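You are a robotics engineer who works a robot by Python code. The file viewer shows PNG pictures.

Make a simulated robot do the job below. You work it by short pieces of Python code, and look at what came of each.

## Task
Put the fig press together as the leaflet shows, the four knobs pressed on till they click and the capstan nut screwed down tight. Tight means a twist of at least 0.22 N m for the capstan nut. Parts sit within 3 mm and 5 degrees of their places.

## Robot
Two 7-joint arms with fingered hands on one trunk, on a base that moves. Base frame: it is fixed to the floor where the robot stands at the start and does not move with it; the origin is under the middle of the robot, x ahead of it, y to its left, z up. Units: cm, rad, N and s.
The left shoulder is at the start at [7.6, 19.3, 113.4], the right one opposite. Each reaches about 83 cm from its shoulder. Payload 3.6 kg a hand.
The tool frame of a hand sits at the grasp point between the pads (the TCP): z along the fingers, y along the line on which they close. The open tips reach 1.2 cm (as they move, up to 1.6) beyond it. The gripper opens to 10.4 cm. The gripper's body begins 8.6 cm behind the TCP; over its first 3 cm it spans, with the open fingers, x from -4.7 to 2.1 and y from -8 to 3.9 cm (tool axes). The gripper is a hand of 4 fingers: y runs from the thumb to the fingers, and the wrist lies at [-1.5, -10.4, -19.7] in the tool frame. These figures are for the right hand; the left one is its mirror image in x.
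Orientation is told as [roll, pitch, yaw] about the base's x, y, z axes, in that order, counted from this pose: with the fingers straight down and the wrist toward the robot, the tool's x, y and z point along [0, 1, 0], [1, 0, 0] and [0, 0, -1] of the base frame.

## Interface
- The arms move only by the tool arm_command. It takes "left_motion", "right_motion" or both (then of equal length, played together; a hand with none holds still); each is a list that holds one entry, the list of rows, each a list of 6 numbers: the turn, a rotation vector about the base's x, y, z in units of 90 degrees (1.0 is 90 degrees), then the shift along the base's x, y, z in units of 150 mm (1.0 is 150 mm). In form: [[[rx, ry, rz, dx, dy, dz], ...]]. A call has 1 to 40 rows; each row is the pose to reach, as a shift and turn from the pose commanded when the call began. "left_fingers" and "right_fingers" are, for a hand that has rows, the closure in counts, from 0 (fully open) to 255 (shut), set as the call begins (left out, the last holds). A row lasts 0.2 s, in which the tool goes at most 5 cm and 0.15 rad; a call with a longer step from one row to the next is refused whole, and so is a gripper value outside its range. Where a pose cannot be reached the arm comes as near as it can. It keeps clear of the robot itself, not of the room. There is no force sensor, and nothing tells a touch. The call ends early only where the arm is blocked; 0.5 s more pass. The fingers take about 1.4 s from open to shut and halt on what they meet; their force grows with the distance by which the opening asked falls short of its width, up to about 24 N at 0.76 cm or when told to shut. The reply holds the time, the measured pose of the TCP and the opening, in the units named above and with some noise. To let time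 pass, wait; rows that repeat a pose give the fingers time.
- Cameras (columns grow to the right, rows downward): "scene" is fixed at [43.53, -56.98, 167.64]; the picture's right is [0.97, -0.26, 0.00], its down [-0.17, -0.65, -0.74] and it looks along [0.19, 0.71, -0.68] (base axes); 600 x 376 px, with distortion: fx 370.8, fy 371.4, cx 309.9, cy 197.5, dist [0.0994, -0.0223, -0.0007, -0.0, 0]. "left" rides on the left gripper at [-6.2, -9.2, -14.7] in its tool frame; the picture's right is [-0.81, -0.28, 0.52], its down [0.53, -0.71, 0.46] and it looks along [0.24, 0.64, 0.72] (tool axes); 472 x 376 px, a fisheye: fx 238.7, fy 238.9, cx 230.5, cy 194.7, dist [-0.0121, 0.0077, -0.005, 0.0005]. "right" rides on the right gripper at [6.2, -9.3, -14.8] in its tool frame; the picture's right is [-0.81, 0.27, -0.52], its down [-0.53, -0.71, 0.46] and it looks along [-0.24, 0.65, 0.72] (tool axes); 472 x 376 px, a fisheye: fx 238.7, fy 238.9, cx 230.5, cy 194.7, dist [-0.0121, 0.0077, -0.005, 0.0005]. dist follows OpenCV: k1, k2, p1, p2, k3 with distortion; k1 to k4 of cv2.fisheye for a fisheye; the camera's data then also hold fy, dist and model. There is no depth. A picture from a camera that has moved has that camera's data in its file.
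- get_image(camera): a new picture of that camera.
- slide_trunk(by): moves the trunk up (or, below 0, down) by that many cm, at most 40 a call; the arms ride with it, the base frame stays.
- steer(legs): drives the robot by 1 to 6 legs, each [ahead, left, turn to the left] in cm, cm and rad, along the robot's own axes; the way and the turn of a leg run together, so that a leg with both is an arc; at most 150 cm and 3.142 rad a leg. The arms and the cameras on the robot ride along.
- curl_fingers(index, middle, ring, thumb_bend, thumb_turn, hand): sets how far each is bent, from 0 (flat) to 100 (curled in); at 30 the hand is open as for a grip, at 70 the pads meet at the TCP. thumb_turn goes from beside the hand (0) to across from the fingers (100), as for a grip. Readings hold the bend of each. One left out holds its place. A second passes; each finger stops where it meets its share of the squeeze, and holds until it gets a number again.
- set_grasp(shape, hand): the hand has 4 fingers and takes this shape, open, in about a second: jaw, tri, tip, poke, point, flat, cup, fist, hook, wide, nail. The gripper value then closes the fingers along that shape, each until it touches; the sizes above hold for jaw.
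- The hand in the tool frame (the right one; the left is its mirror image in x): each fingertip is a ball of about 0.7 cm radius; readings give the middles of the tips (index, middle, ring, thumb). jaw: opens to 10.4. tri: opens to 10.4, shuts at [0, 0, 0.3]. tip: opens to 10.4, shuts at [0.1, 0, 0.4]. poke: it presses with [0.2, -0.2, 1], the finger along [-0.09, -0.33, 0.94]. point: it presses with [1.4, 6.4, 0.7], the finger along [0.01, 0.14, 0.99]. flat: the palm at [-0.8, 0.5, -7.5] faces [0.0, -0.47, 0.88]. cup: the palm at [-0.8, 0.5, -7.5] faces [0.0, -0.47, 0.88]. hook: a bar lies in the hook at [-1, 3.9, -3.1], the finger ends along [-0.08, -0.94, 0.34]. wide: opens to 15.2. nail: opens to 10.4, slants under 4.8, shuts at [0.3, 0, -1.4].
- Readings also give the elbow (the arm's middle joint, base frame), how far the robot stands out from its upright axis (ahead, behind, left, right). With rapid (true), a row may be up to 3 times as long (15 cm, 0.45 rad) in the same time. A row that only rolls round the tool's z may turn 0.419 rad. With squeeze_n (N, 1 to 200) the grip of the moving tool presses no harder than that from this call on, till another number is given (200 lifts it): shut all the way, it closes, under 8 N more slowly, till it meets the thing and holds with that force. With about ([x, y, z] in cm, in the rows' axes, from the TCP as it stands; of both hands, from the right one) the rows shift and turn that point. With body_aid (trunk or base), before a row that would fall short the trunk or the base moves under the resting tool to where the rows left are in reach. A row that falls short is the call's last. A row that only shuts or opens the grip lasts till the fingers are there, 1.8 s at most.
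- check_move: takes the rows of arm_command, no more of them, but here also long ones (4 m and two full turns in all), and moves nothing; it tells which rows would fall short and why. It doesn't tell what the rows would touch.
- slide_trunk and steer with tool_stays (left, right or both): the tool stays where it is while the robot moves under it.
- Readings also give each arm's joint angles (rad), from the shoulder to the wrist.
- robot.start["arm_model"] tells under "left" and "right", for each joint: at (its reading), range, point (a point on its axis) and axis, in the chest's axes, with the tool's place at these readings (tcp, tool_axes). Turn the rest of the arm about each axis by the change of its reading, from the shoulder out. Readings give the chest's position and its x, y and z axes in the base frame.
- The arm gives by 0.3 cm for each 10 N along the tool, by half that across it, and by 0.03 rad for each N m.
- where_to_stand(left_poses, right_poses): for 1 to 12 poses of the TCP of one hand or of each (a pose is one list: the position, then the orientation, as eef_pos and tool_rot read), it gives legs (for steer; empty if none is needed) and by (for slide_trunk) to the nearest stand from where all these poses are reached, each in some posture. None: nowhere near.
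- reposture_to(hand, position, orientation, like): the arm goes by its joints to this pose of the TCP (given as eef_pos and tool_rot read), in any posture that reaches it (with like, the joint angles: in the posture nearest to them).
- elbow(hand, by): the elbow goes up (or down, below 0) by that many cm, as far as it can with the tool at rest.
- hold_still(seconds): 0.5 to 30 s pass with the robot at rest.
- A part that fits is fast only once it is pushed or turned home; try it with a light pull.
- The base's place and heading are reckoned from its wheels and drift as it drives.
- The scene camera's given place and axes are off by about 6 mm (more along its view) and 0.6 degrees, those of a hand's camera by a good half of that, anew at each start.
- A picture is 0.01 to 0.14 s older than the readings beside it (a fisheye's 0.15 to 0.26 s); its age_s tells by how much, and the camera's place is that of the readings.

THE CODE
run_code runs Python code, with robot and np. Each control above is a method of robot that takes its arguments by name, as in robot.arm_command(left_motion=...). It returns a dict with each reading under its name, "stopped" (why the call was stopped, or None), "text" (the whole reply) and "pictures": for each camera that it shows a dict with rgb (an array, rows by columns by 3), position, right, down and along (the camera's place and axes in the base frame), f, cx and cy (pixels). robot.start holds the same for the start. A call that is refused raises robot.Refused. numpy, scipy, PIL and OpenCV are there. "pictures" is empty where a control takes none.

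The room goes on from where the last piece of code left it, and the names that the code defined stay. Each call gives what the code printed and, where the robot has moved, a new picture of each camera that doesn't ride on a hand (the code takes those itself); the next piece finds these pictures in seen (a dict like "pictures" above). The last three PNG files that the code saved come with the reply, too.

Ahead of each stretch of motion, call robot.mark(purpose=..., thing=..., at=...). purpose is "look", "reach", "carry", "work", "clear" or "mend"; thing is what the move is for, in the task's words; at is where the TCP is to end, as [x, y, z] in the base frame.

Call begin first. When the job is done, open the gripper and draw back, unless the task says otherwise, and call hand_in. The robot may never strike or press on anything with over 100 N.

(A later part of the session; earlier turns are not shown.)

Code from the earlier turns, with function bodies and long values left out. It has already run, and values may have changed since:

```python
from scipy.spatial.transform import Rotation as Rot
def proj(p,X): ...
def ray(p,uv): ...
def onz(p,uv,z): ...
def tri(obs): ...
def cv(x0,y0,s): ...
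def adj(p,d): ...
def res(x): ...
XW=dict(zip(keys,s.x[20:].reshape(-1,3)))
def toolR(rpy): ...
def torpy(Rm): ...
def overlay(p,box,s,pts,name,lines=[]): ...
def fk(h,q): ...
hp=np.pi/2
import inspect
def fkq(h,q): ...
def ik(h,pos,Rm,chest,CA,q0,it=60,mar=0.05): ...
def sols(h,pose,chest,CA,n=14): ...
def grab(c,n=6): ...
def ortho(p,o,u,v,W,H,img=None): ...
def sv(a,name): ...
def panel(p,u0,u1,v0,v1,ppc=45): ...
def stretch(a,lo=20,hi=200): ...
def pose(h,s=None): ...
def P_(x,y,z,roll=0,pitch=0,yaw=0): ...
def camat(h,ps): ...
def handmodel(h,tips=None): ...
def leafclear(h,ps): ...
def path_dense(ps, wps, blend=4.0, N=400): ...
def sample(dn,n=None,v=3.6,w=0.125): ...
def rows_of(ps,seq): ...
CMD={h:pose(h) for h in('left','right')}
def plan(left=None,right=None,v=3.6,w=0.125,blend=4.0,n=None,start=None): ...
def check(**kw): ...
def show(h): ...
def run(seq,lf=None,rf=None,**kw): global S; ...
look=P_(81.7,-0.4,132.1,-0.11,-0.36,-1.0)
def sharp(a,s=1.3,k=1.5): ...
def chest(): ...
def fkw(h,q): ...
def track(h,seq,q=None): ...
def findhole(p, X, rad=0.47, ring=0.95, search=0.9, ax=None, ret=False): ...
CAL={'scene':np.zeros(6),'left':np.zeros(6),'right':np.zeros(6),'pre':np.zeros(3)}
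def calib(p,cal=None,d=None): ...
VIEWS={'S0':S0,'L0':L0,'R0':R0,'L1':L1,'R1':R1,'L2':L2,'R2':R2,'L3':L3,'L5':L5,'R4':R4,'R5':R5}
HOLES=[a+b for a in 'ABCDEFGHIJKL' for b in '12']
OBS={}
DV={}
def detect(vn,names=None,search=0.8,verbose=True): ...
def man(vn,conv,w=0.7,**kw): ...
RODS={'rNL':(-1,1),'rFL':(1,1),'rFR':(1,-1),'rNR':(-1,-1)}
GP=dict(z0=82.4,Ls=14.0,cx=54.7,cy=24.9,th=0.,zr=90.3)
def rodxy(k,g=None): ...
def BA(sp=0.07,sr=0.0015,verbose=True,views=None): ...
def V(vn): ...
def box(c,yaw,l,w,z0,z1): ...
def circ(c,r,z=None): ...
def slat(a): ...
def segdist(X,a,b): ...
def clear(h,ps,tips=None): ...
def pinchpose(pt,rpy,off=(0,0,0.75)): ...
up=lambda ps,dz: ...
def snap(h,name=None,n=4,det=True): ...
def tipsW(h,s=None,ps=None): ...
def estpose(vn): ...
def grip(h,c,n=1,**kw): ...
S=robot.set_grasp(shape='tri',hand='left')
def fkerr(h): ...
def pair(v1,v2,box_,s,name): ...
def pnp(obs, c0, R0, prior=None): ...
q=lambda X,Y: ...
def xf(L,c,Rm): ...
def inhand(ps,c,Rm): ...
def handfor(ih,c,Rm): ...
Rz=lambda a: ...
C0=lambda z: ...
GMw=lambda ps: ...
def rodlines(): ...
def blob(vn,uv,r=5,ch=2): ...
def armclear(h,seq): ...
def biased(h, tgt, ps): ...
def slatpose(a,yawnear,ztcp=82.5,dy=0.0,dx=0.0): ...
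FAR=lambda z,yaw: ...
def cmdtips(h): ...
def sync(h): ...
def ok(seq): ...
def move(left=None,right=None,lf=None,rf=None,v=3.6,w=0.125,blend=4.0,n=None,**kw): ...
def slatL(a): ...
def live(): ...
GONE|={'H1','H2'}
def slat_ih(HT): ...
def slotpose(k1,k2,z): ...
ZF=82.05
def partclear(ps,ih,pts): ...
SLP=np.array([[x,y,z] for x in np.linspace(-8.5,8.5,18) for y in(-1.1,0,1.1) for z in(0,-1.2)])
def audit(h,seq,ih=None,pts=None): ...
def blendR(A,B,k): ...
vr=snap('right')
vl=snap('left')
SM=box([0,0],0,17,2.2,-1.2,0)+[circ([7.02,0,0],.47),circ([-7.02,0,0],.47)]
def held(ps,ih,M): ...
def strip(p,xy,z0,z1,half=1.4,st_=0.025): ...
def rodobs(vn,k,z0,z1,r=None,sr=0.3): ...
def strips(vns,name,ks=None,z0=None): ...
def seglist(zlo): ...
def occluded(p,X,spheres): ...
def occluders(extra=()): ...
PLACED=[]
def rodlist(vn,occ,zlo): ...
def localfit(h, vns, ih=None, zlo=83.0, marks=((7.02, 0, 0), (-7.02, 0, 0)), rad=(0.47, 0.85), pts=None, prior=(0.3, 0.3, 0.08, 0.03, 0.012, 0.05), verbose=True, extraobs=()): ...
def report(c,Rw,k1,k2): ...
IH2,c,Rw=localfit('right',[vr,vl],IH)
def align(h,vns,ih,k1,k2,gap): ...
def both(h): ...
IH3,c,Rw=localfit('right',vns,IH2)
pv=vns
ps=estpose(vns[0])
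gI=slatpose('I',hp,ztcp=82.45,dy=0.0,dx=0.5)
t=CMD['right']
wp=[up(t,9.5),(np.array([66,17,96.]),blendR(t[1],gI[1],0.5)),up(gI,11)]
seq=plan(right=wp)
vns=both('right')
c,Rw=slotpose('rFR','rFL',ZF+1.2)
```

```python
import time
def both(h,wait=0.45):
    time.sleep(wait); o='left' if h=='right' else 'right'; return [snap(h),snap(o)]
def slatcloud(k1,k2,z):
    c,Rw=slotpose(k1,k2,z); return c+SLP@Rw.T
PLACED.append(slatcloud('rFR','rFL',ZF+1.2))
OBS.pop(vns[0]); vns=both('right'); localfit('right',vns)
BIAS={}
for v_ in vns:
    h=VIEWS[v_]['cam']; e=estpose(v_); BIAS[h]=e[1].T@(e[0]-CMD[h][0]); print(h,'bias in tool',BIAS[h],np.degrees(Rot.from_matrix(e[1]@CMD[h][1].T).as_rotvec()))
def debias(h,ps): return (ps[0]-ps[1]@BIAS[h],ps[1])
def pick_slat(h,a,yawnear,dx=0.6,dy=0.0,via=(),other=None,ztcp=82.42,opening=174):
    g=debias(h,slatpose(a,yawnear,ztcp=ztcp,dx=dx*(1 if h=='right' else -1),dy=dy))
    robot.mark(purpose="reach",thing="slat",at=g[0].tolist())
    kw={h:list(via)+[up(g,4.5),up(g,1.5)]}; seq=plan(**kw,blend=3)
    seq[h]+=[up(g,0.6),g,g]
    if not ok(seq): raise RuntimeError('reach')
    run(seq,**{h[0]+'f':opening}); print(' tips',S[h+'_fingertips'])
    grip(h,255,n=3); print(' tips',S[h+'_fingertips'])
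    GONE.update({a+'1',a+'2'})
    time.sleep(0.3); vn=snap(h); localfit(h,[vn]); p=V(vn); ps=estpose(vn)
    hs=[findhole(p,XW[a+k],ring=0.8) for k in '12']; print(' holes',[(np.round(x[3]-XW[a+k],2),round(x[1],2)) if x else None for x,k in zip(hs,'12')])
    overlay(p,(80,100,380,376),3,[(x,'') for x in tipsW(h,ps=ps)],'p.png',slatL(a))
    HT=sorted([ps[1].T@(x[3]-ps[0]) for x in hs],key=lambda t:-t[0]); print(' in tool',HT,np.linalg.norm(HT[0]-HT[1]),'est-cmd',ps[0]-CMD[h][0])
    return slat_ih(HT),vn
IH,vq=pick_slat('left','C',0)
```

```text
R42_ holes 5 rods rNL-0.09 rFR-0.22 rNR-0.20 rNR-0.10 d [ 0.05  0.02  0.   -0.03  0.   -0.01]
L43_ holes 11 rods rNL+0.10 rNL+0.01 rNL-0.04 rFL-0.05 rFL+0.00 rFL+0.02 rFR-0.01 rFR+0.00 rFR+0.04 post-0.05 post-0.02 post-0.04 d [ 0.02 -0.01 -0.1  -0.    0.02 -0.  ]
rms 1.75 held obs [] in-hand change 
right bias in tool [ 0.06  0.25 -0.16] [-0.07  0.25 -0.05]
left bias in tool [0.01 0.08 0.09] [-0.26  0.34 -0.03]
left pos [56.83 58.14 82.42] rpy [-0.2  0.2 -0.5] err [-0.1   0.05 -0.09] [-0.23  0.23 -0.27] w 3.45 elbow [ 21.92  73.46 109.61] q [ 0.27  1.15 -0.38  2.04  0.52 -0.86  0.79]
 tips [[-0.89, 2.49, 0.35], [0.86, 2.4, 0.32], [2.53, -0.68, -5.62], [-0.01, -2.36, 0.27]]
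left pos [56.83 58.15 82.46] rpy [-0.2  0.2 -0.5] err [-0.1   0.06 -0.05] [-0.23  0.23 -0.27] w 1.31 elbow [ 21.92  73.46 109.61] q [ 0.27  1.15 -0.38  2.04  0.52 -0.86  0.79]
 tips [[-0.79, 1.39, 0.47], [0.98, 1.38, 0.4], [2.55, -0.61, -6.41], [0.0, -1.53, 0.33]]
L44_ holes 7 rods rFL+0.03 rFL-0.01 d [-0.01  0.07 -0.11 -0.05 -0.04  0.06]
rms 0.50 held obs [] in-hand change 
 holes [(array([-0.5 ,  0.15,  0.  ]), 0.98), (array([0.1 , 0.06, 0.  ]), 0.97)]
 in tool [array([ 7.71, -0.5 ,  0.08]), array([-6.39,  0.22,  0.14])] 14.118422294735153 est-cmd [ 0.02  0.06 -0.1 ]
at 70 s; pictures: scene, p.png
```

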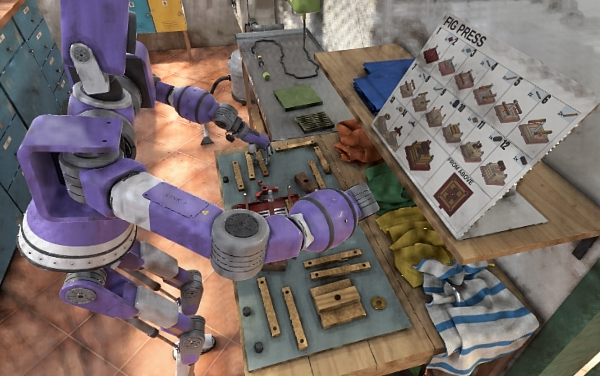

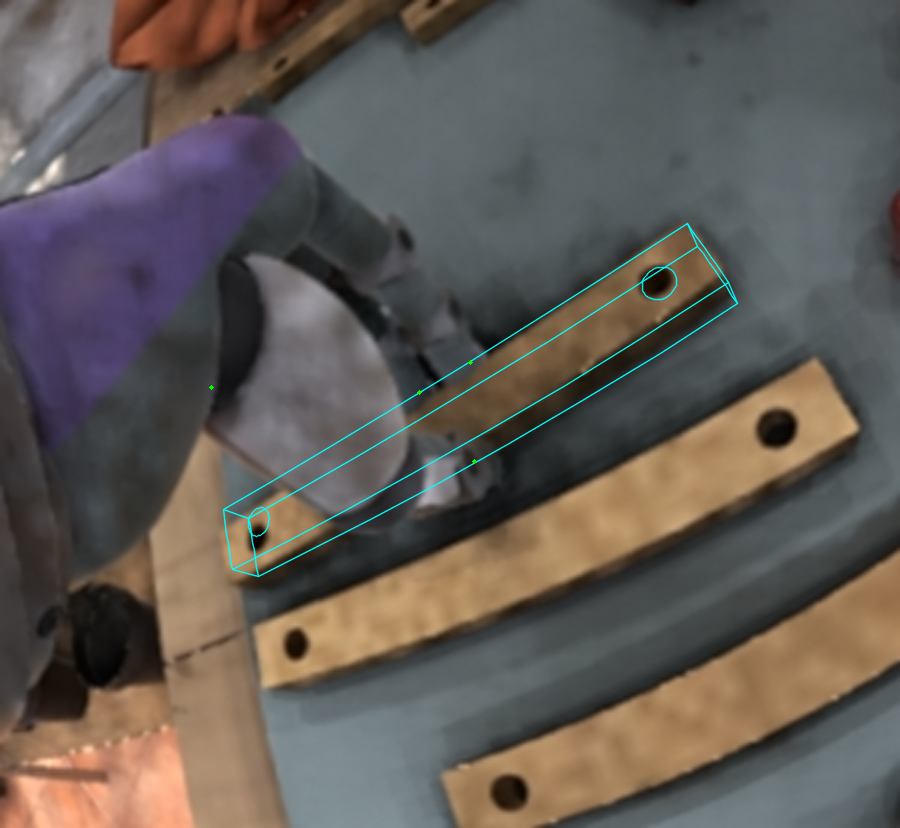

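```python
v2=snap('right'); localfit('right',[v2])
print(np.abs(VIEWS['R42_']['f32']-VIEWS['R40_']['f32']).mean(),np.abs(VIEWS[v2]['f32']-VIEWS['R42_']['f32']).mean(),VIEWS[v2]['age_s'],VIEWS['R42_']['age_s'],VIEWS['R40_']['position'],VIEWS['R42_']['position'],VIEWS[v2]['position'])
overlay(V(v2),(0,0,330,376),3,[(XW[k],k) for k in live()],'r.png',rodlines())
```

```text
R45_ holes 8 rods rNL+0.11 rNL+0.00 rNL+0.00 rNL+0.05 rFL-0.02 rFR-0.12 rFR-0.22 rNR+0.03 rNR+0.03 rNR+0.07 rNR+0.15 post-0.08 post-0.01 post-0.01 d [-0.   -0.17 -0.04 -0.02  0.05  0.07]
rms 1.39 held obs [] in-hand change 
4.199518327773771 12.075784255168891 0.214 0.228 [ 62.32  -2.34 108.45] [ 62.32  -2.34 108.45] [ 62.33  -2.34 108.44]
at 70 s; pictures: r.png
```

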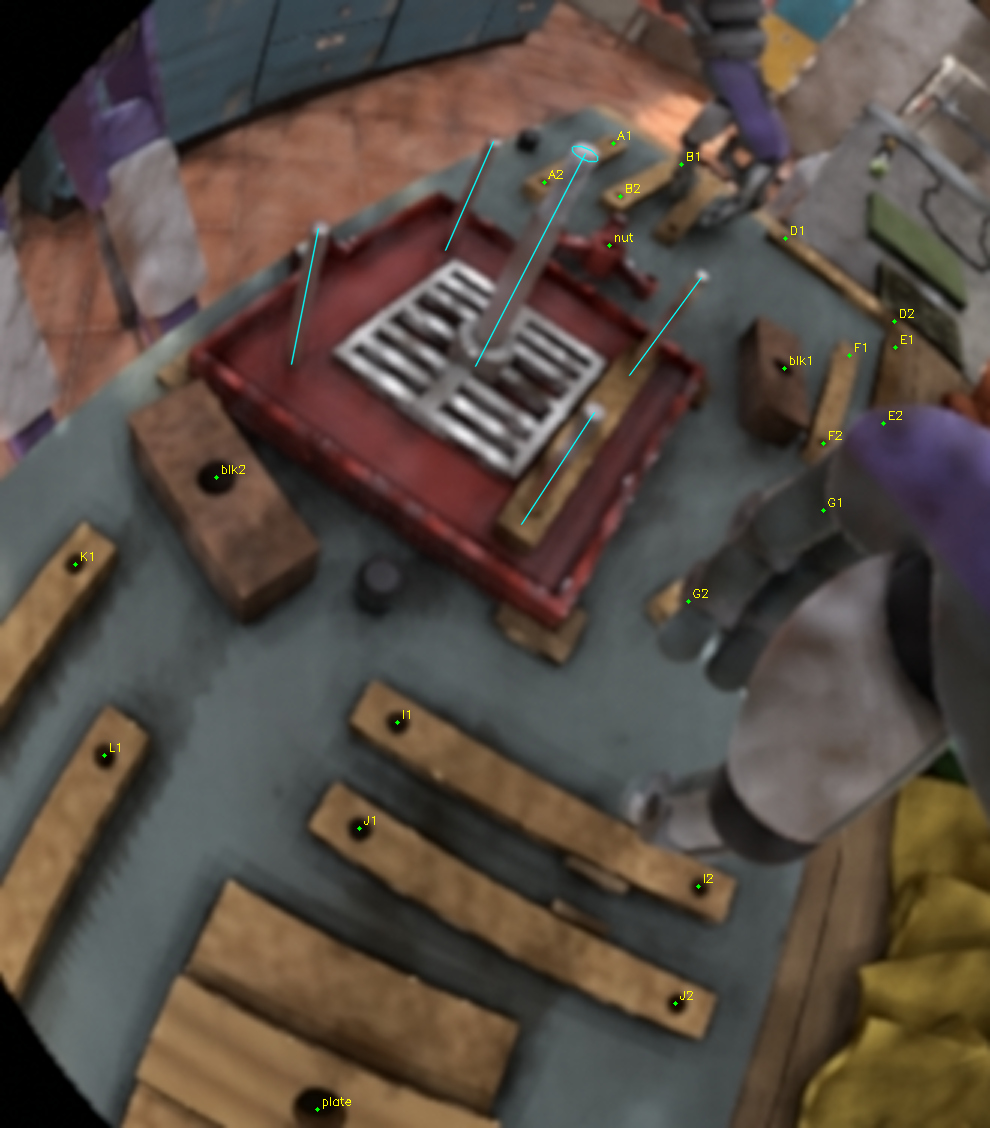

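```python
for k in('rNL','rNR','rFL','rFR'): 
    uv=proj(V(v2),XW[k])[0]; b=blob(v2,uv,4); print(k,b-uv); OBS[v2][k]=(b,0.6)
c6l=cv(280,40,6)
OBS['L41_']['rFL']=(blob('L41_',c6l(523,514),4),0.6); OBS['L41_']['rNL']=(blob('L41_',c6l(1107,1040),5),0.6); OBS['L41_']['post']=(c6l(1056,275),0.8)
for v_ in('R40_','R42_'): OBS.pop(v_,None)
STALE={'L1','R1','L2','R2','L3','R4','L11_','L15_','L17_','L19_','L21_','L23_','L25_','L27_','L30_','R31_','L32_','R34_','R36_','R38_'}
src=inspect.getsource(BA) if False else None
def BA2(sp=0.05,sr=0.001,verbose=True):
    vs=[v for v in VIEWS if OBS.get(v)]; hv=[v for v in vs if VIEWS[v]['cam']!='scene']
    ks=sorted({k for v in vs for k in OBS[v]}); ki={k:i for i,k in enumerate(ks)}; gk=list(GP)
    x0=np.r_[CAL['scene'],CAL['left'],CAL['right'],CAL['pre'],[GP[k] for k in gk],np.ravel([DV.get(v,np.zeros(6)) for v in hv]),np.ravel([XW[k] for k in ks])]
    o1=21+len(gk); o2=o1+6*len(hv)
    lite={v:{k:w for k,w in VIEWS[v].items() if k not in('rgb','f32')} for v in vs}
    dat={v:(np.array([ki[k] for k in OBS[v]]),np.array([o[0] for o in OBS[v].values()]),np.array([o[1] for o in OBS[v].values()])) for v in vs}
    XP=np.array([XW[k] for k in ks]); PS=np.array([np.array([sp]*3+[sr]*3)*(4 if v in STALE else 1) for v in hv])
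    def un(x): return {'scene':x[:6],'left':x[6:12],'right':x[12:18],'pre':x[18:21]},dict(zip(gk,x[21:o1])),dict(zip(hv,x[o1:o2].reshape(-1,6))),x[o2:].reshape(-1,3)
    def rv(x,parts=False):
        cal,g,dv,X=un(x); r=[]
        for v in vs:
            i,uv,w=dat[v]; r.append(((proj(calib(lite[v],cal,dv.get(v)),X[i])-uv)/w[:,None]))
        if parts: return dict(zip(vs,r))
        r=[a.ravel() for a in r]
        r+=[x[:6]/[.4,.4,.6,.008,.008,.008],x[6:12]/[.25,.25,.5,.005,.005,.005],x[12:18]/[.25,.25,.5,.005,.005,.005],x[18:21]/[1,1,.02]]
        r.append((x[o1:o2].reshape(-1,6)/PS).ravel()); r.append((X-XP).ravel()/5)
        r.append([(X[ki[k]][2]-g['z0'])/0.02 for k in HOLES if k in ki])
        r.append([(np.linalg.norm(X[ki[a+'1']]-X[ki[a+'2']])-g['Ls'])/0.01 for a in 'ABCDEFGHIJKL' if a+'1' in ki and a+'2' in ki])
        for k in RODS:
            r.append((X[ki[k]]-rodxy(k,g))/0.01)
            if 'b'+k[1:] in ki: r.append((X[ki['b'+k[1:]]]-X[ki[k]])[:2]/0.02)
        for k in('post','bpost'): r.append((X[ki[k]][:2]-[g['cx'],g['cy']])/0.02)
        return np.concatenate(r)
    x=x0.copy()
    for it in range(6):
        r0=rv(x)
        if it==0:
            J=np.empty((len(r0),len(x)))
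            for j in range(len(x)):
                y=x.copy(); y[j]+=1e-5; J[:,j]=(rv(y)-r0)/1e-5
        nob=sum(2*len(OBS[v]) for v in vs); w=np.ones(len(r0)); w[:nob]=1/np.sqrt(1+(r0[:nob]/2)**2)
        Jw=J*w[:,None]; Hs=Jw.T@Jw; x=x-np.linalg.solve(Hs,Jw.T@(r0*w))
    sd=np.sqrt(np.diag(np.linalg.inv(Hs))); cal,g,dv,X=un(x)
    CAL.update(cal); GP.update(g); DV.update(dv); XW.update(dict(zip(ks,X)))
    for c in('scene','left','right'): print(c,CAL[c][:3],np.degrees(CAL[c][3:]))
    print('pre',CAL['pre'],{k:round(float(v),4) for k,v in GP.items()},'sd',np.round(sd[21:o1],3))
    pr=rv(x,True)
    if verbose:
      for v in vs: print(v,'*' if v in STALE else ' ',len(pr[v]),'rms %.2f'%np.sqrt((pr[v]**2).mean()),(dv[v]*[1,1,1,57.3,57.3,57.3]) if v in dv else '',[k for k,e in zip(OBS[v],pr[v]) if np.abs(e).max()>3])
BA2()
```

```text
rNL [1.   0.53]
rNR [0.74 0.11]
rFL [ 0.51 -0.82]
rFR [-0.09 -0.37]
scene [ 0.46 -0.05 -0.6 ] [0.29 0.59 0.14]
left [ 0.14  0.09 -1.02] [ 0.23  0.08 -0.26]
right [ 0.01  0.15 -0.18] [ 0.19  0.   -0.21]
pre [ 0.43  0.29 -0.  ] {'z0': 82.339, 'Ls': 14.0059, 'cx': 54.7407, 'cy': 25.0587, 'th': -0.0005, 'zr': 90.3529} sd [0.09 0.02 0.06 0.05 0.   0.09]
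S0   50 rms 0.37  []
L0   43 rms 0.51 [-0.02  0.01 -0.03 -0.    0.03  0.03] []
R0   43 rms 0.51 [ 0.02 -0.   -0.03 -0.01 -0.02 -0.04] []
L1 * 10 rms 0.64 [ 0.04 -0.07 -0.05 -0.28 -0.05  0.01] []
R1 * 8 rms 0.47 [-0.02 -0.06  0.16 -0.02 -0.05 -0.04] []
L2 * 13 rms 0.59 [ 0.07  0.08 -0.04  0.02  0.02 -0.08] []
R2 * 19 rms 0.44 [ 0.14  0.12 -0.2   0.09 -0.05  0.01] []
L3 * 20 rms 0.64 [ 0.05 -0.01  0.05 -0.1   0.03  0.1 ] []
L5   25 rms 0.56 [-0.06  0.02 -0.    0.02  0.04  0.03] []
R4 * 11 rms 0.87 [ 0.18 -0.22  0.07 -0.24 -0.42  0.22] []
R5   21 rms 0.58 [ 0.01 -0.03  0.08  0.   -0.01  0.01] []
L11_ * 12 rms 1.34 [-0.06  0.17  0.18 -0.03 -0.14 -0.06] ['E2']
L12_   7 rms 0.47 [ 0.05 -0.06  0.07 -0.05 -0.04  0.03] []
L14_   9 rms 0.60 [-0.04 -0.05  0.03 -0.04  0.03 -0.03] []
L15_ * 9 rms 0.53 [-0.01 -0.06  0.09 -0.11  0.05 -0.11] []
L16_   9 rms 0.48 [ 0.04 -0.    0.01  0.01 -0.02 -0.03] []
L17_ * 10 rms 0.25 [-0.11 -0.02  0.12 -0.12 -0.04  0.01] []
L19_ * 8 rms 0.42 [ 0.    0.04  0.07  0.09 -0.14 -0.02] []
L20_   8 rms 0.44 [ 0.04  0.06  0.03  0.05 -0.02  0.04] []
L21_ * 9 rms 0.67 [-0.04  0.07  0.01 -0.   -0.03  0.09] []
L23_ * 20 rms 0.61 [ 0.01  0.18 -0.03  0.06 -0.06  0.08] []
R24_   13 rms 0.68 [ 0.01 -0.02  0.05 -0.01  0.   -0.01] []
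L25_ * 18 rms 0.61 [-0.01 -0.03  0.36  0.08 -0.08  0.05] []
L27_ * 16 rms 0.59 [-0.01 -0.01  0.15 -0.07  0.08 -0.03] []
L29_   10 rms 0.43 [-0.05  0.1  -0.02  0.07  0.01  0.02] []
L30_ * 14 rms 0.41 [-0.04  0.04  0.1  -0.15 -0.02 -0.02] []
R31_ * 6 rms 0.58 [-0.03  0.03  0.06  0.07  0.06  0.11] []
L32_ * 12 rms 0.84 [-0.05 -0.09 -0.09 -0.1   0.12 -0.08] ['E2']
R33_   4 rms 0.58 [ 0.    0.1  -0.07  0.02  0.01  0.01] []
R34_ * 8 rms 0.33 [-0.08 -0.14 -0.03 -0.06  0.05 -0.27] []
L35_   10 rms 0.19 [ 0.01 -0.02  0.01 -0.01 -0.01 -0.02] []
R36_ * 8 rms 0.22 [ 0.03  0.07  0.14 -0.05  0.07 -0.05] []
L37_   10 rms 0.27 [ 0.01 -0.01 -0.03 -0.    0.01 -0.01] []
R38_ * 8 rms 0.27 [-0.1  -0.07 -0.07 -0.14  0.06  0.03] []
L39_   11 rms 0.31 [ 0.01 -0.02 -0.03  0.    0.02 -0.03] []
L41_   14 rms 0.55 [ 0.01 -0.01 -0.04 -0.    0.01 -0.01] []
L43_   11 rms 0.26 [ 0.01 -0.01 -0.04 -0.01  0.01 -0.01] []
L44_   7 rms 0.49 [-0.02  0.03 -0.02 -0.01 -0.02  0.02] []
R45_   12 rms 0.63 [-0.02 -0.09 -0.04 -0.05  0.01  0.03] []
at 70 s; pictures: none, as the robot has not moved
```

```python
ZF=82.1; PLACED[:]=[slatcloud('rFR','rFL',ZF+1.2)]
def measure_ih(vn,a):
    p=V(vn); ps=estpose(vn); hs=[findhole(p,XW[a+k],ring=0.8) for k in '12']
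    HT=sorted([ps[1].T@(x[3]-ps[0]) for x in hs],key=lambda t:-t[0]); print(' in tool',HT,np.linalg.norm(HT[0]-HT[1]))
    return slat_ih(HT)
IH=measure_ih(vq,'C')
for v_,h in((vq,'left'),(v2,'right')):
    e=estpose(v_); BIAS[h]=e[1].T@(e[0]-CMD[h][0]); print(h,BIAS[h])
JOB={}
def carry(h,ih,k1,k2,via,v=3.0,gap=0.7,dry=False):
    tg=debias(h,handfor(ih,*slotpose(k1,k2,GP['zr']+1.2+gap))); p0=CMD[h]
    wp=[up(p0,3.5)]+[(np.array(x[:3],float),blendR(p0[1],tg[1],x[3])) for x in via]+[up(tg,1.6),up(tg,0.25)]
    seq=plan(**{h:wp},v=v,blend=4); seq[h]+=[tg,tg]
    audit(h,seq,ih); good=ok(seq); print(tg[0],np.degrees(torpy(tg[1])),good)
    if dry or not good: return
    robot.mark(purpose="carry",thing="slat",at=(tg[0]-[0,0,7]).tolist())
    run(seq); JOB.update(h=h,ih=ih,k=(k1,k2)); look()
def look(zlo=None,prior=(0.3,0.3,0.08,0.03,0.012,0.05)):
    h=JOB['h']; vns=both(h,0); ih,c,Rw=localfit(h,vns,JOB['ih'],zlo=zlo or ZLO,prior=prior); report(c,Rw,*JOB['k'])
    JOB.update(vns=vns,ih=ih,c=c,Rw=Rw); strips(vns,'st.png',list(JOB['k'])); print(' tips',S[h+'_fingertips'])
    ps=estpose(vns[0]); overlay(V(vns[0]),(80,100,380,376),3,[],'p.png',held(ps,ih,SM)+rodlines())
ZLO=83.4
carry('left',IH,'rNL','rNR',[(58,52,90,0.1),(57,42,93.5,0.5),(48.5,31,94.5,0.95)],dry=True)
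```

```text
in tool [array([ 7.64, -0.5 ,  0.14]), array([-6.44,  0.21,  0.18])] 14.102938184608536
left [0.03 0.01 0.01]
right [ 0.14  0.15 -0.11]
left hand [18.8, 19.2, 18.2, 17.2, 15.9, 13.4, 10.9, 8.8, 7.7, 5.8, 3.6, 2.6, 3.1, 2.1, 2.0, 1.8, 1.8, 1.8]
left part [18.2, 17.5, 15.1, 12.5, 9.9, 7.4, 5.3, 4.6, 5.4, 3.1, 2.2, 2.3, 2.4, 2.1, 1.7, 0.7, 0.5, 0.5]
left left hand would fall short: row 12 (row 12: joint 4 at its end (1 is at the shoulder); short by 3.0 cm and 0.0 rad; another posture of the arm reaches the last pose; with body_aid the robot looks for a place from which the rows are in reach)
left fingertips at the last pose, as now bent (base frame): [[49.2, 23.5, 92.1], [49.3, 25.3, 92.1], [47.4, 27.0, 98.9], [46.3, 24.5, 92.2]]
[47.84 24.43 92.43] [-0.18 -0.01 -2.95] False
at 70 s; pictures: scene
```

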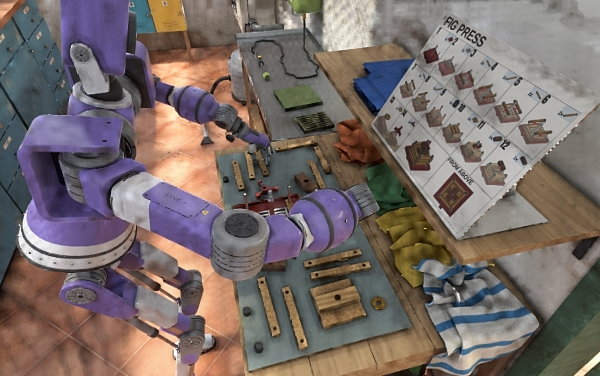

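```python
def carry(h,ih,k1,k2,via,v=3.0,gap=0.7,dry=False,top=1.0,lift=3.5):
    tg=debias(h,handfor(ih,*slotpose(k1,k2,GP['zr']+1.2+gap))); p0=CMD[h]
    wp=[up(p0,lift)]+[(np.array(x[:3],float),blendR(p0[1],tg[1],x[3])) for x in via]+[up(tg,top),up(tg,0.15)]
    seq=plan(**{h:wp},v=v,blend=4); seq[h]+=[tg,tg]
    audit(h,seq,ih); print('q4',[round(float(a[0][3]),2) for a in track(h,seq[h])]); good=ok(seq); print(tg[0],np.degrees(torpy(tg[1])),good)
    if dry or not good: return
    robot.mark(purpose="carry",thing="slat",at=(tg[0]-[0,0,7]).tolist())
    run(seq); JOB.update(h=h,ih=ih,k=(k1,k2)); look()
NEARVIA=[(56.5,52,90.5,0.1),(55,43,93,0.5),(52.3,35,93,0.8),(49.3,28.5,93,0.95)]
carry('left',IH,'rNL','rNR',NEARVIA,top=0.5,dry=True)
```

```text
left hand [18.8, 19.3, 18.5, 17.7, 16.9, 14.5, 12.2, 10.1, 8.4, 5.8, 3.4, 1.8, 2.3, 1.2, 1.7, 1.8, 1.8, 1.8]
left part [18.2, 17.6, 15.6, 13.4, 11.1, 9.0, 7.1, 6.2, 4.9, 3.6, 1.6, 2.0, 1.2, 0.9, 0.9, 0.6, 0.5, 0.5]
q4 [2.07, 2.13, 2.21, 2.27, 2.33, 2.37, 2.41, 2.44, 2.46, 2.47, 2.47, 2.47, 2.46, 2.43, 2.4, 2.38, 2.38, 2.38]
[47.84 24.43 92.43] [-0.18 -0.01 -2.95] True
at 70 s; pictures: scene
```

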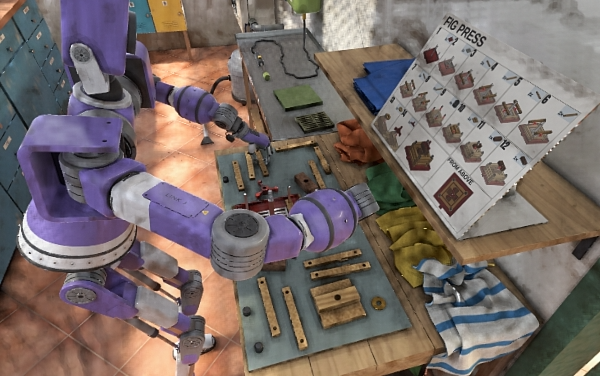

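```python
carry('left',IH,'rNL','rNR',NEARVIA,top=0.5)
```

```text
left hand [18.8, 19.3, 18.5, 17.7, 16.9, 14.5, 12.2, 10.1, 8.4, 5.8, 3.4, 1.8, 2.3, 1.2, 1.7, 1.8, 1.8, 1.8]
left part [18.2, 17.6, 15.6, 13.4, 11.1, 9.0, 7.1, 6.2, 4.9, 3.6, 1.6, 2.0, 1.2, 0.9, 0.9, 0.6, 0.5, 0.5]
q4 [2.07, 2.13, 2.21, 2.27, 2.33, 2.37, 2.41, 2.44, 2.46, 2.47, 2.47, 2.47, 2.46, 2.43, 2.4, 2.38, 2.38, 2.38]
[47.84 24.43 92.43] [-0.18 -0.01 -2.95] True
left pos [47.78 24.48 92.56] rpy [-0.2  0.1 -3.2] err [-0.06  0.05  0.13] [-0.04  0.13 -0.26] w 1.31 elbow [30.6  48.16 94.12] q [ 0.64  0.16 -1.01  2.38 -0.24 -2.    0.85]
L46_ holes 14 rods rNL+0.07 rNL+0.02 rFR-0.08 rFR-0.02 rFR-0.01 rNR+0.02 d [0.03 0.02 0.07 0.02 0.03 0.  ]
R47_ holes 9 rods rNL+0.04 rNL-0.02 rFL+0.00 rFR-0.06 rFR+0.02 rNR+0.04 rNR-0.02 rNR+0.02 post-0.04 post-0.04 post+0.02 d [ 0.01 -0.07 -0.07 -0.03 -0.06  0.03]
rms 0.55 held obs [('L46_', 7.02), ('L46_', -7.02), ('R47_', -7.02)] in-hand change [ 0.06  0.    0.05  0.05  0.42 -2.25]
 hole bottom - rod tip rNL [0.39 0.02 0.7 ]
 hole bottom - rod tip rNR [-0.26  0.01  0.86]
 slat rpy [ 0.22  0.67 87.33]
 tips [[-0.79, 1.39, 0.47], [0.98, 1.38, 0.4], [2.47, -0.38, -6.44], [0.07, -1.49, 0.37]]
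at 74 s; pictures: scene, st.png, p.png
```

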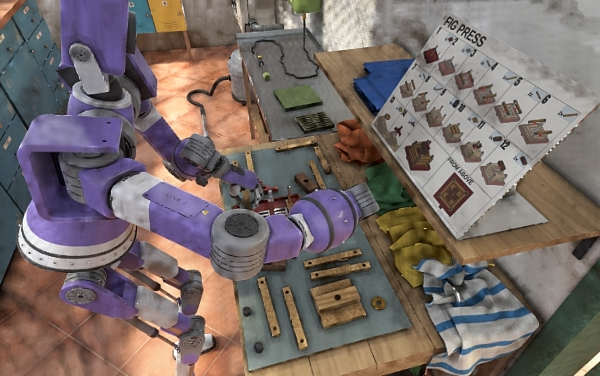

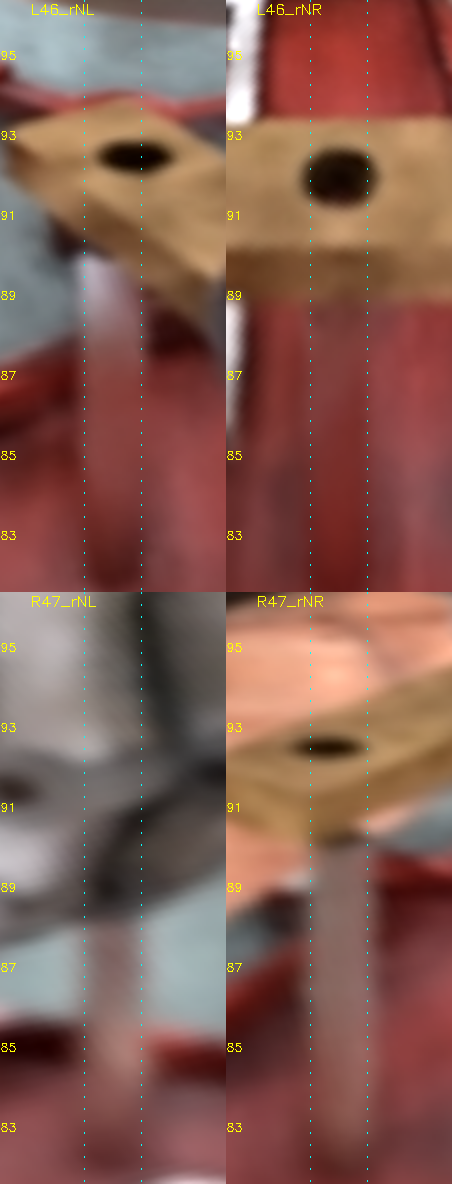

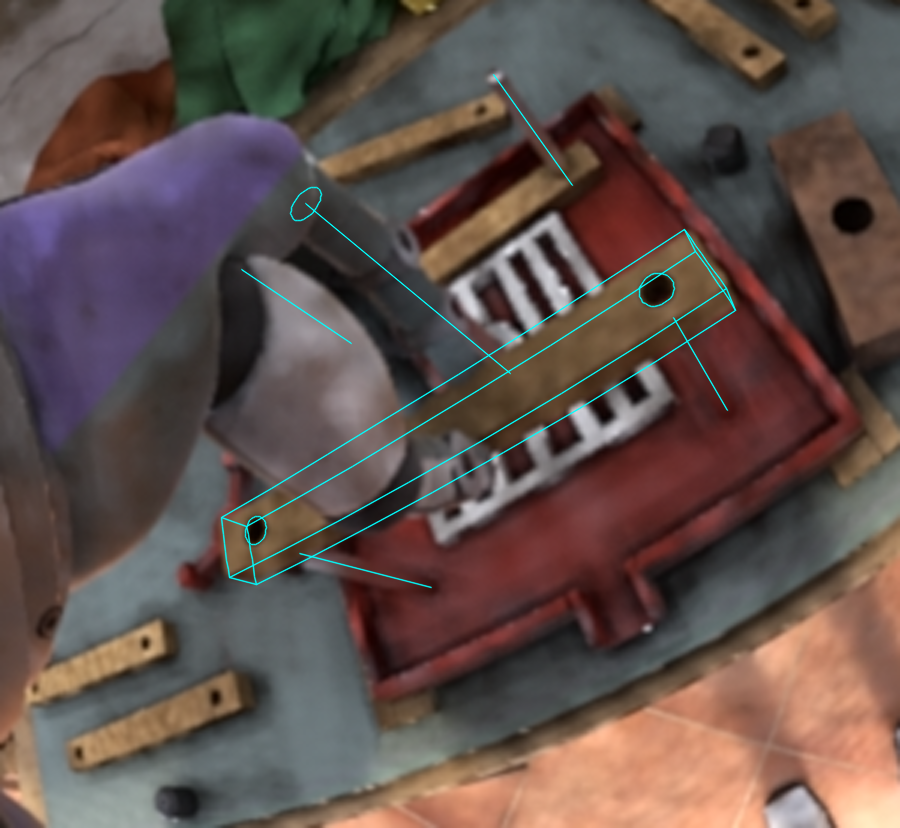

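```python
def fine(gap=0.3):
    h=JOB['h']; t=align(h,JOB['vns'],JOB['ih'],*JOB['k'],gap); print('corr',t[0]-CMD[h][0])
    seq=plan(**{h:t},n=1); seq[h]+=[t]
    if not ok(seq): raise RuntimeError('reach')
    run(seq); look()
fine()
```

```text
corr [-0.04 -0.02 -0.49]
left pos [47.67 24.55 92.02] rpy [ 0.5  0.  -0.4] err [-0.13  0.15  0.08] [-0.03  0.22 -0.09] w 1.31 elbow [30.19 47.8  94.15] q [ 0.63  0.15 -1.03  2.36 -0.29 -2.01  0.88]
L48_ holes 12 rods rNL+0.05 rFR-0.04 rFR-0.04 rFR+0.01 rNR+0.01 d [-0.02 -0.12  0.04 -0.08 -0.04 -0.  ]
R49_ holes 8 rods rNL-0.02 rNL-0.01 rFL-0.02 rNR+0.03 rNR+0.07 post-0.06 post-0.03 post+0.02 d [-0.02 -0.13 -0.05 -0.02  0.    0.02]
rms 0.52 held obs [('L48_', 7.02), ('L48_', -7.02), ('R49_', -7.02)] in-hand change [-0.01 -0.    0.03  0.   -0.11  0.05]
 hole bottom - rod tip rNL [-0.07  0.06  0.3 ]
 hole bottom - rod tip rNR [-0.    0.03  0.25]
 slat rpy [ 0.19 -0.21 90.22]
 tips [[-0.79, 1.39, 0.47], [0.98, 1.38, 0.4], [2.47, -0.38, -6.44], [0.07, -1.49, 0.37]]
at 75 s; pictures: scene, st.png, p.png
```

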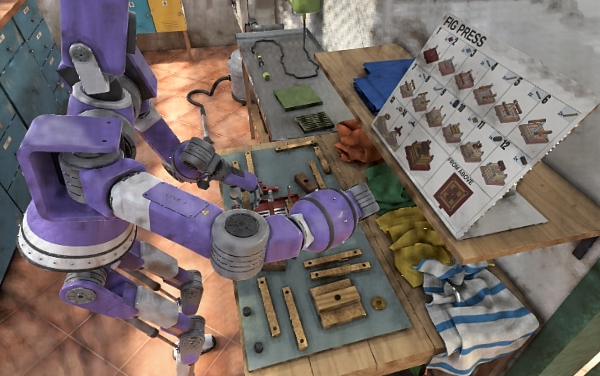

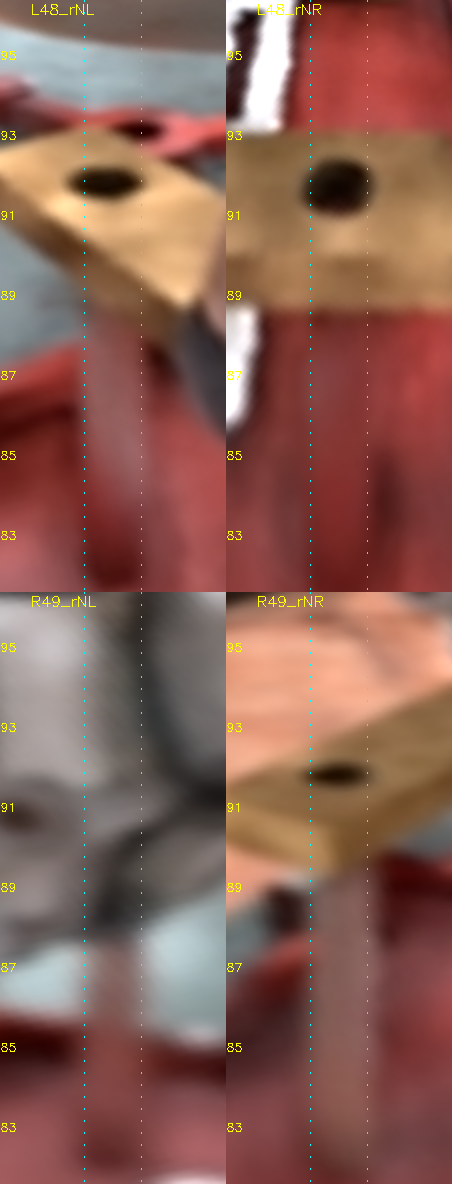

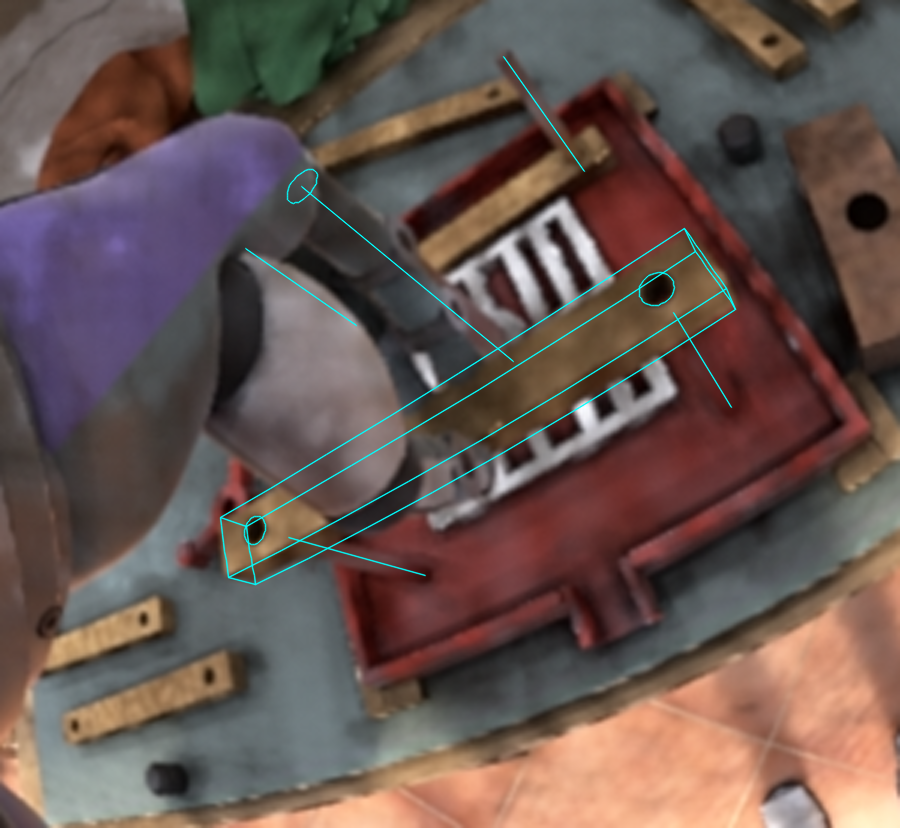

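```python
def thread(depth=1.8):
    h=JOB['h']; t=align(h,JOB['vns'],JOB['ih'],*JOB['k'],0.12); print('corr',t[0]-CMD[h][0])
    seq={h:[t]+[up(t,-d) for d in(0.35,0.85,1.35,depth)]}
    if not ok(seq): raise RuntimeError('reach')
    run(seq); print(' tips',S[h+'_fingertips'],'fk',fkerr(h))
    vns=both(h,0); DV[vns[1]]=DV[JOB['vns'][1]].copy(); DV[vns[0]]=np.zeros(6); ps=estpose(vns[0])
    overlay(V(vns[0]),(80,100,380,376),3,[],'p.png',held(ps,JOB['ih'],SM)+rodlines())
    zoom(vns[1],slotpose(*JOB['k'],90)[0],'o.png',held(ps,JOB['ih'],SM)+rodlines())
def zoom(vn,X,name,lines=(),r=100,s=4,pts=()):
    p=V(vn); c=proj(p,X)[0]; H,W=p['rgb'].shape[:2]
    x0=int(np.clip(c[0]-r,0,W-2*r)); y0=int(np.clip(c[1]-r,0,H-2*r)); overlay(p,(x0,y0,x0+2*r,y0+2*r),s,list(pts),name,list(lines)); return cv(x0,y0,s)
thread()
```

```text
corr [ 0.03 -0.04 -0.16]
left pos [47.81 24.38 89.91] rpy [-0.1 -0.4 -0.4] err [-0.02  0.02 -0.07] [-0.4   0.02  0.15] w 1.31 elbow [29.01 48.82 93.73] q [ 0.59  0.19 -1.04  2.33 -0.3  -1.93  0.92]
 tips [[-0.68, 1.35, 0.38], [0.98, 1.38, 0.4], [2.47, -0.38, -6.44], [0.18, -1.52, 0.3]] fk [0.14 0.04 0.06]
at 76 s; pictures: scene, p.png, o.png
```

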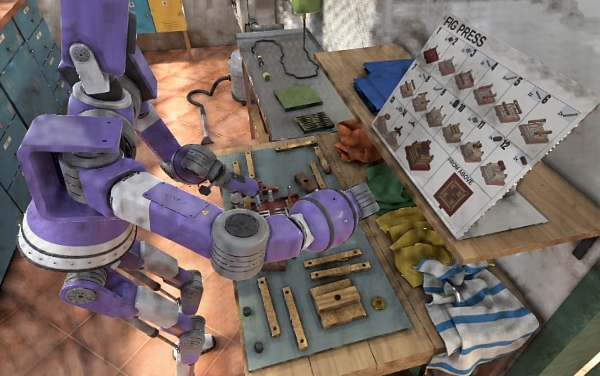

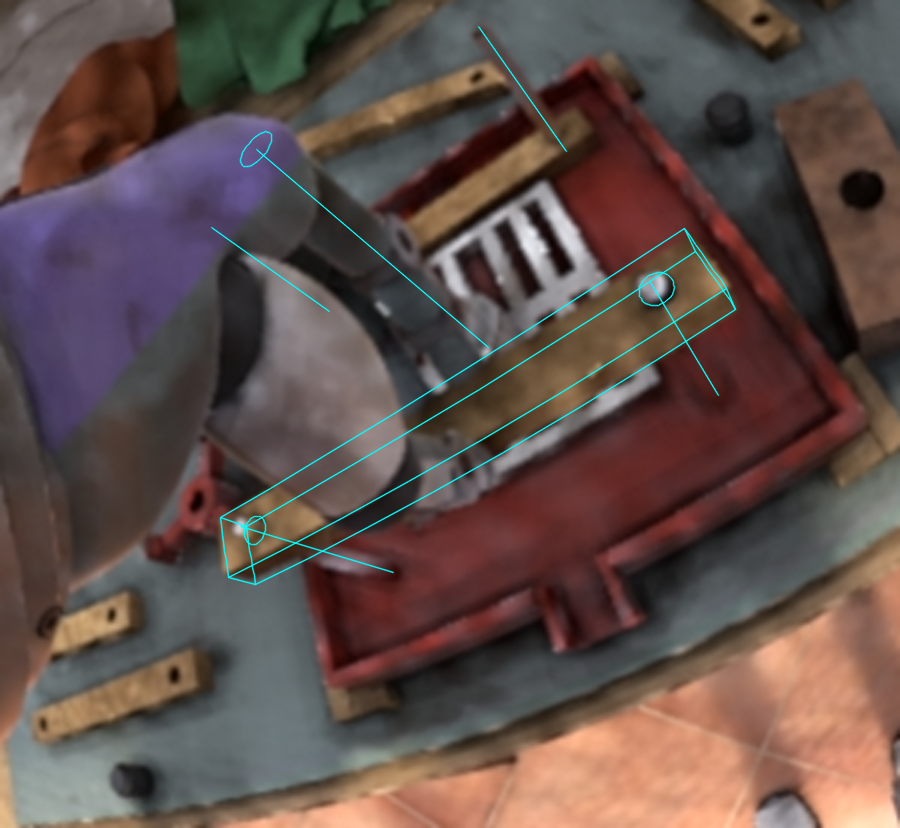

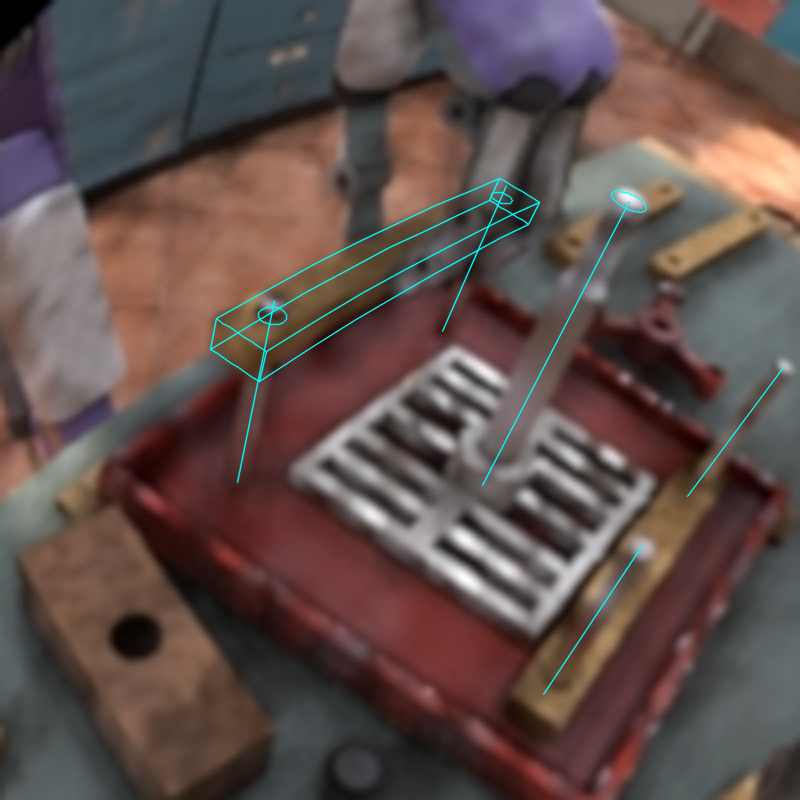

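```python
def lower(layer,zt=None,open_=184):
    h=JOB['h']; ps=estpose(JOB['vns'][0]); ih=JOB['ih']
    # hand height at which the slat's underside is 1.2 mm over its seat
    zs=ZF+1.2*layer+0.12; z=zt if zt is not None else zs+ih[0][2]
    dz=(ps[0][2]-JOB.get('cmdz',ps[0][2]))
    t=CMD[h]; move(**{h:(np.array([t[0][0],t[0][1],z-(-BIAS[h][2])]),t[1])},v=1.8)
    print(' tips',S[h+'_fingertips'],'fk',fkerr(h))
    robot.mark(purpose="clear",thing="slat",at=[*t[0][:2].tolist(),93.0])
    grip(h,open_)
    PLACED.append(slatcloud(*JOB['k'],ZF+1.2*layer)); JOB['layer']=layer
def pick_slat(h,a,yawnear,dx=0.6,dy=0.0,via=(),ztcp=82.42,opening=174,top=4.5,dry=False,blend=3):
    g=debias(h,slatpose(a,yawnear,ztcp=ztcp,dx=dx*(1 if h=='right' else -1),dy=dy))
    kw={h:list(via)+[up(g,top),up(g,1.5)]}; seq=plan(**kw,blend=blend)
    seq[h]+=[up(g,0.6),g]; audit(h,seq); good=ok(seq)
    if dry: return good
    if not good: raise RuntimeError('reach')
    robot.mark(purpose="reach",thing="slat",at=g[0].tolist())
    run(seq,**{h[0]+'f':opening}); print(' tips',S[h+'_fingertips'])
    grip(h,255,n=3); print(' tips',S[h+'_fingertips'])
    GONE.update({a+'1',a+'2'})
    vn=snap(h); localfit(h,[vn]); p=V(vn); ps=estpose(vn); JOB['vq']=vn
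    hs=[findhole(p,XW[a+k],ring=0.8) for k in '12']; print(' holes',[(np.round(x[3]-XW[a+k],2),round(x[1],2)) if x else None for x,k in zip(hs,'12')])
    overlay(p,(80,100,380,376),3,[(x,'') for x in tipsW(h,ps=ps)],'p.png',slatL(a))
    print('est-cmd',ps[0]-CMD[h][0])
    return measure_ih(vn,a)
lower(1,zt=84.08)
t=CMD['left']
via=[up(t,8.6),P_(49.5,29,92.8),P_(52.3,35,92.6),P_(53.5,42,91),P_(51,49,87)]
print(pick_slat('left','A',0,via=via,top=3.0,dry=True,blend=2))
```

```text
left pos [47.87 24.34 84.19] rpy [ 0.1 -0.5 -0.6] err [ 0.04 -0.02  0.1 ] [-0.22 -0.04 -0.02] w 1.3 elbow [26.27 50.73 93.59] q [ 0.51  0.25 -1.06  2.2  -0.33 -1.72  0.99]
 tips [[-0.68, 1.35, 0.38], [1.17, 1.33, 0.43], [2.47, -0.38, -6.44], [0.18, -1.52, 0.3]] fk [ 0.19 -0.03  0.2 ]
left pos [47.7  24.27 84.17] rpy [ 0.1 -0.5 -0.8] err [-0.13 -0.09  0.08] [-0.22 -0.04 -0.25] w 3.2 elbow [26.25 50.66 93.32] q [ 0.51  0.25 -1.06  2.2  -0.33 -1.72  0.99]
left hand [1.3, 1.3, 1.2, 0.8, 1.4, 2.0, 4.6, 7.6, 10.3, 12.8, 14.0, 15.6, 16.7, 16.2, 15.8, 15.6]
True
at 79 s; pictures: scene
```

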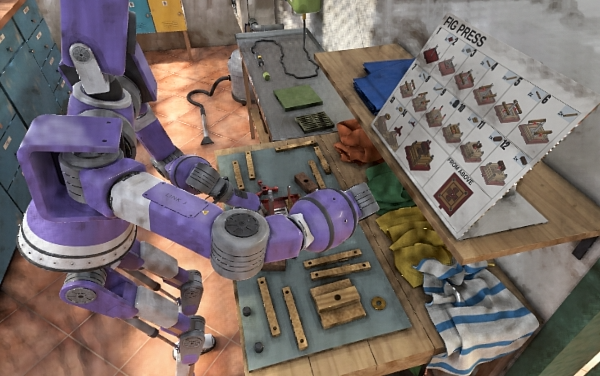

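```python
IH=pick_slat('left','A',0,via=via,top=3.0,blend=2)
SEATED=[(('rFR','rFL'),1),(('rNL','rNR'),1)]
def seatedL(n=2): return sum([xf(SM,*slotpose(*k,ZF+1.2*l)) for k,l in SEATED[-n:]],[])
vo=snap('right'); localfit('right',[vo],zlo=ZLO)
zoom(vo,C0(85),'o.png',seatedL()+rodlines(),r=110,s=5)
carry('left',IH,'rFL','rNL',[(52,48,90,0.35),(54.5,39,93.5,0.9)],lift=2.5,dry=True)
```

```text
left hand [1.3, 1.3, 1.2, 0.8, 1.4, 2.0, 4.6, 7.6, 10.3, 12.8, 14.0, 15.6, 16.7, 16.2, 15.8, 15.6]
left pos [47.19 52.33 82.56] rpy [-0.2  0.3  0.6] err [ 0.02 -0.01  0.13] [-0.23  0.28 -0.34] w 3.21 elbow [ 12.38  68.97 105.08] q [-0.2   0.85 -0.07  2.37  0.24 -1.05  0.73]
 tips [[-0.91, 2.43, 0.38], [0.94, 2.34, 0.37], [2.45, -0.73, -5.64], [0.05, -2.42, 0.26]]
left pos [47.21 52.3  82.53] rpy [-0.2  0.3  0.5] err [ 0.04 -0.04  0.1 ] [-0.23  0.28 -0.4 ] w 1.22 elbow [ 12.04  68.62 104.87] q [-0.2   0.85 -0.07  2.37  0.24 -1.05  0.73]
 tips [[-0.99, 1.3, 0.4], [0.85, 1.29, 0.4], [2.53, -0.66, -6.25], [0.0, -1.61, 0.3]]
L52_ holes 1 rods rNL+0.01 rNL+0.01 rNL+0.01 rFL+0.02 rFL-0.01 post-0.02 d [ 0.01  0.02 -0.04  0.01  0.02 -0.  ]
rms 0.27 held obs [] in-hand change 
 holes [(array([-0.25, -0.02,  0.  ]), 0.98), (array([-0.14, -0.01,  0.  ]), 0.97)]
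est-cmd [ 0.1  -0.04 -0.03]
 in tool [array([ 7.65, -0.42,  0.01]), array([-6.35, -0.16,  0.1 ])] 14.001740347091156
R53_ holes 9 rods rNL-0.02 rNL-0.02 rFL-0.02 rNR-0.03 rNR+0.08 post-0.13 post+0.01 post+0.01 d [-0.06 -0.01 -0.09 -0.01 -0.01  0.03]
rms 0.76 held obs [] in-hand change 
left hand [16.3, 17.0, 16.5, 15.6, 14.7, 13.9, 12.9, 11.8, 10.8, 9.9, 9.1, 8.4, 7.9, 6.6, 4.6, 2.3, 1.7, 1.7, 1.7]
left part [12.1, 11.4, 10.5, 9.8, 9.1, 8.5, 7.8, 7.1, 6.5, 6.0, 5.6, 5.3, 5.1, 4.0, 1.8, 1.5, 0.6, 0.5, 0.5]
q4 [2.41, 2.43, 2.43, 2.41, 2.39, 2.36, 2.33, 2.3, 2.27, 2.24, 2.2, 2.16, 2.11, 2.08, 2.05, 2.03, 2.01, 2.01, 2.01]
[54.06 31.79 92.33] [ -0.37  -0.01 -91.08] True
at 84 s; pictures: scene, p.png, o.png
```

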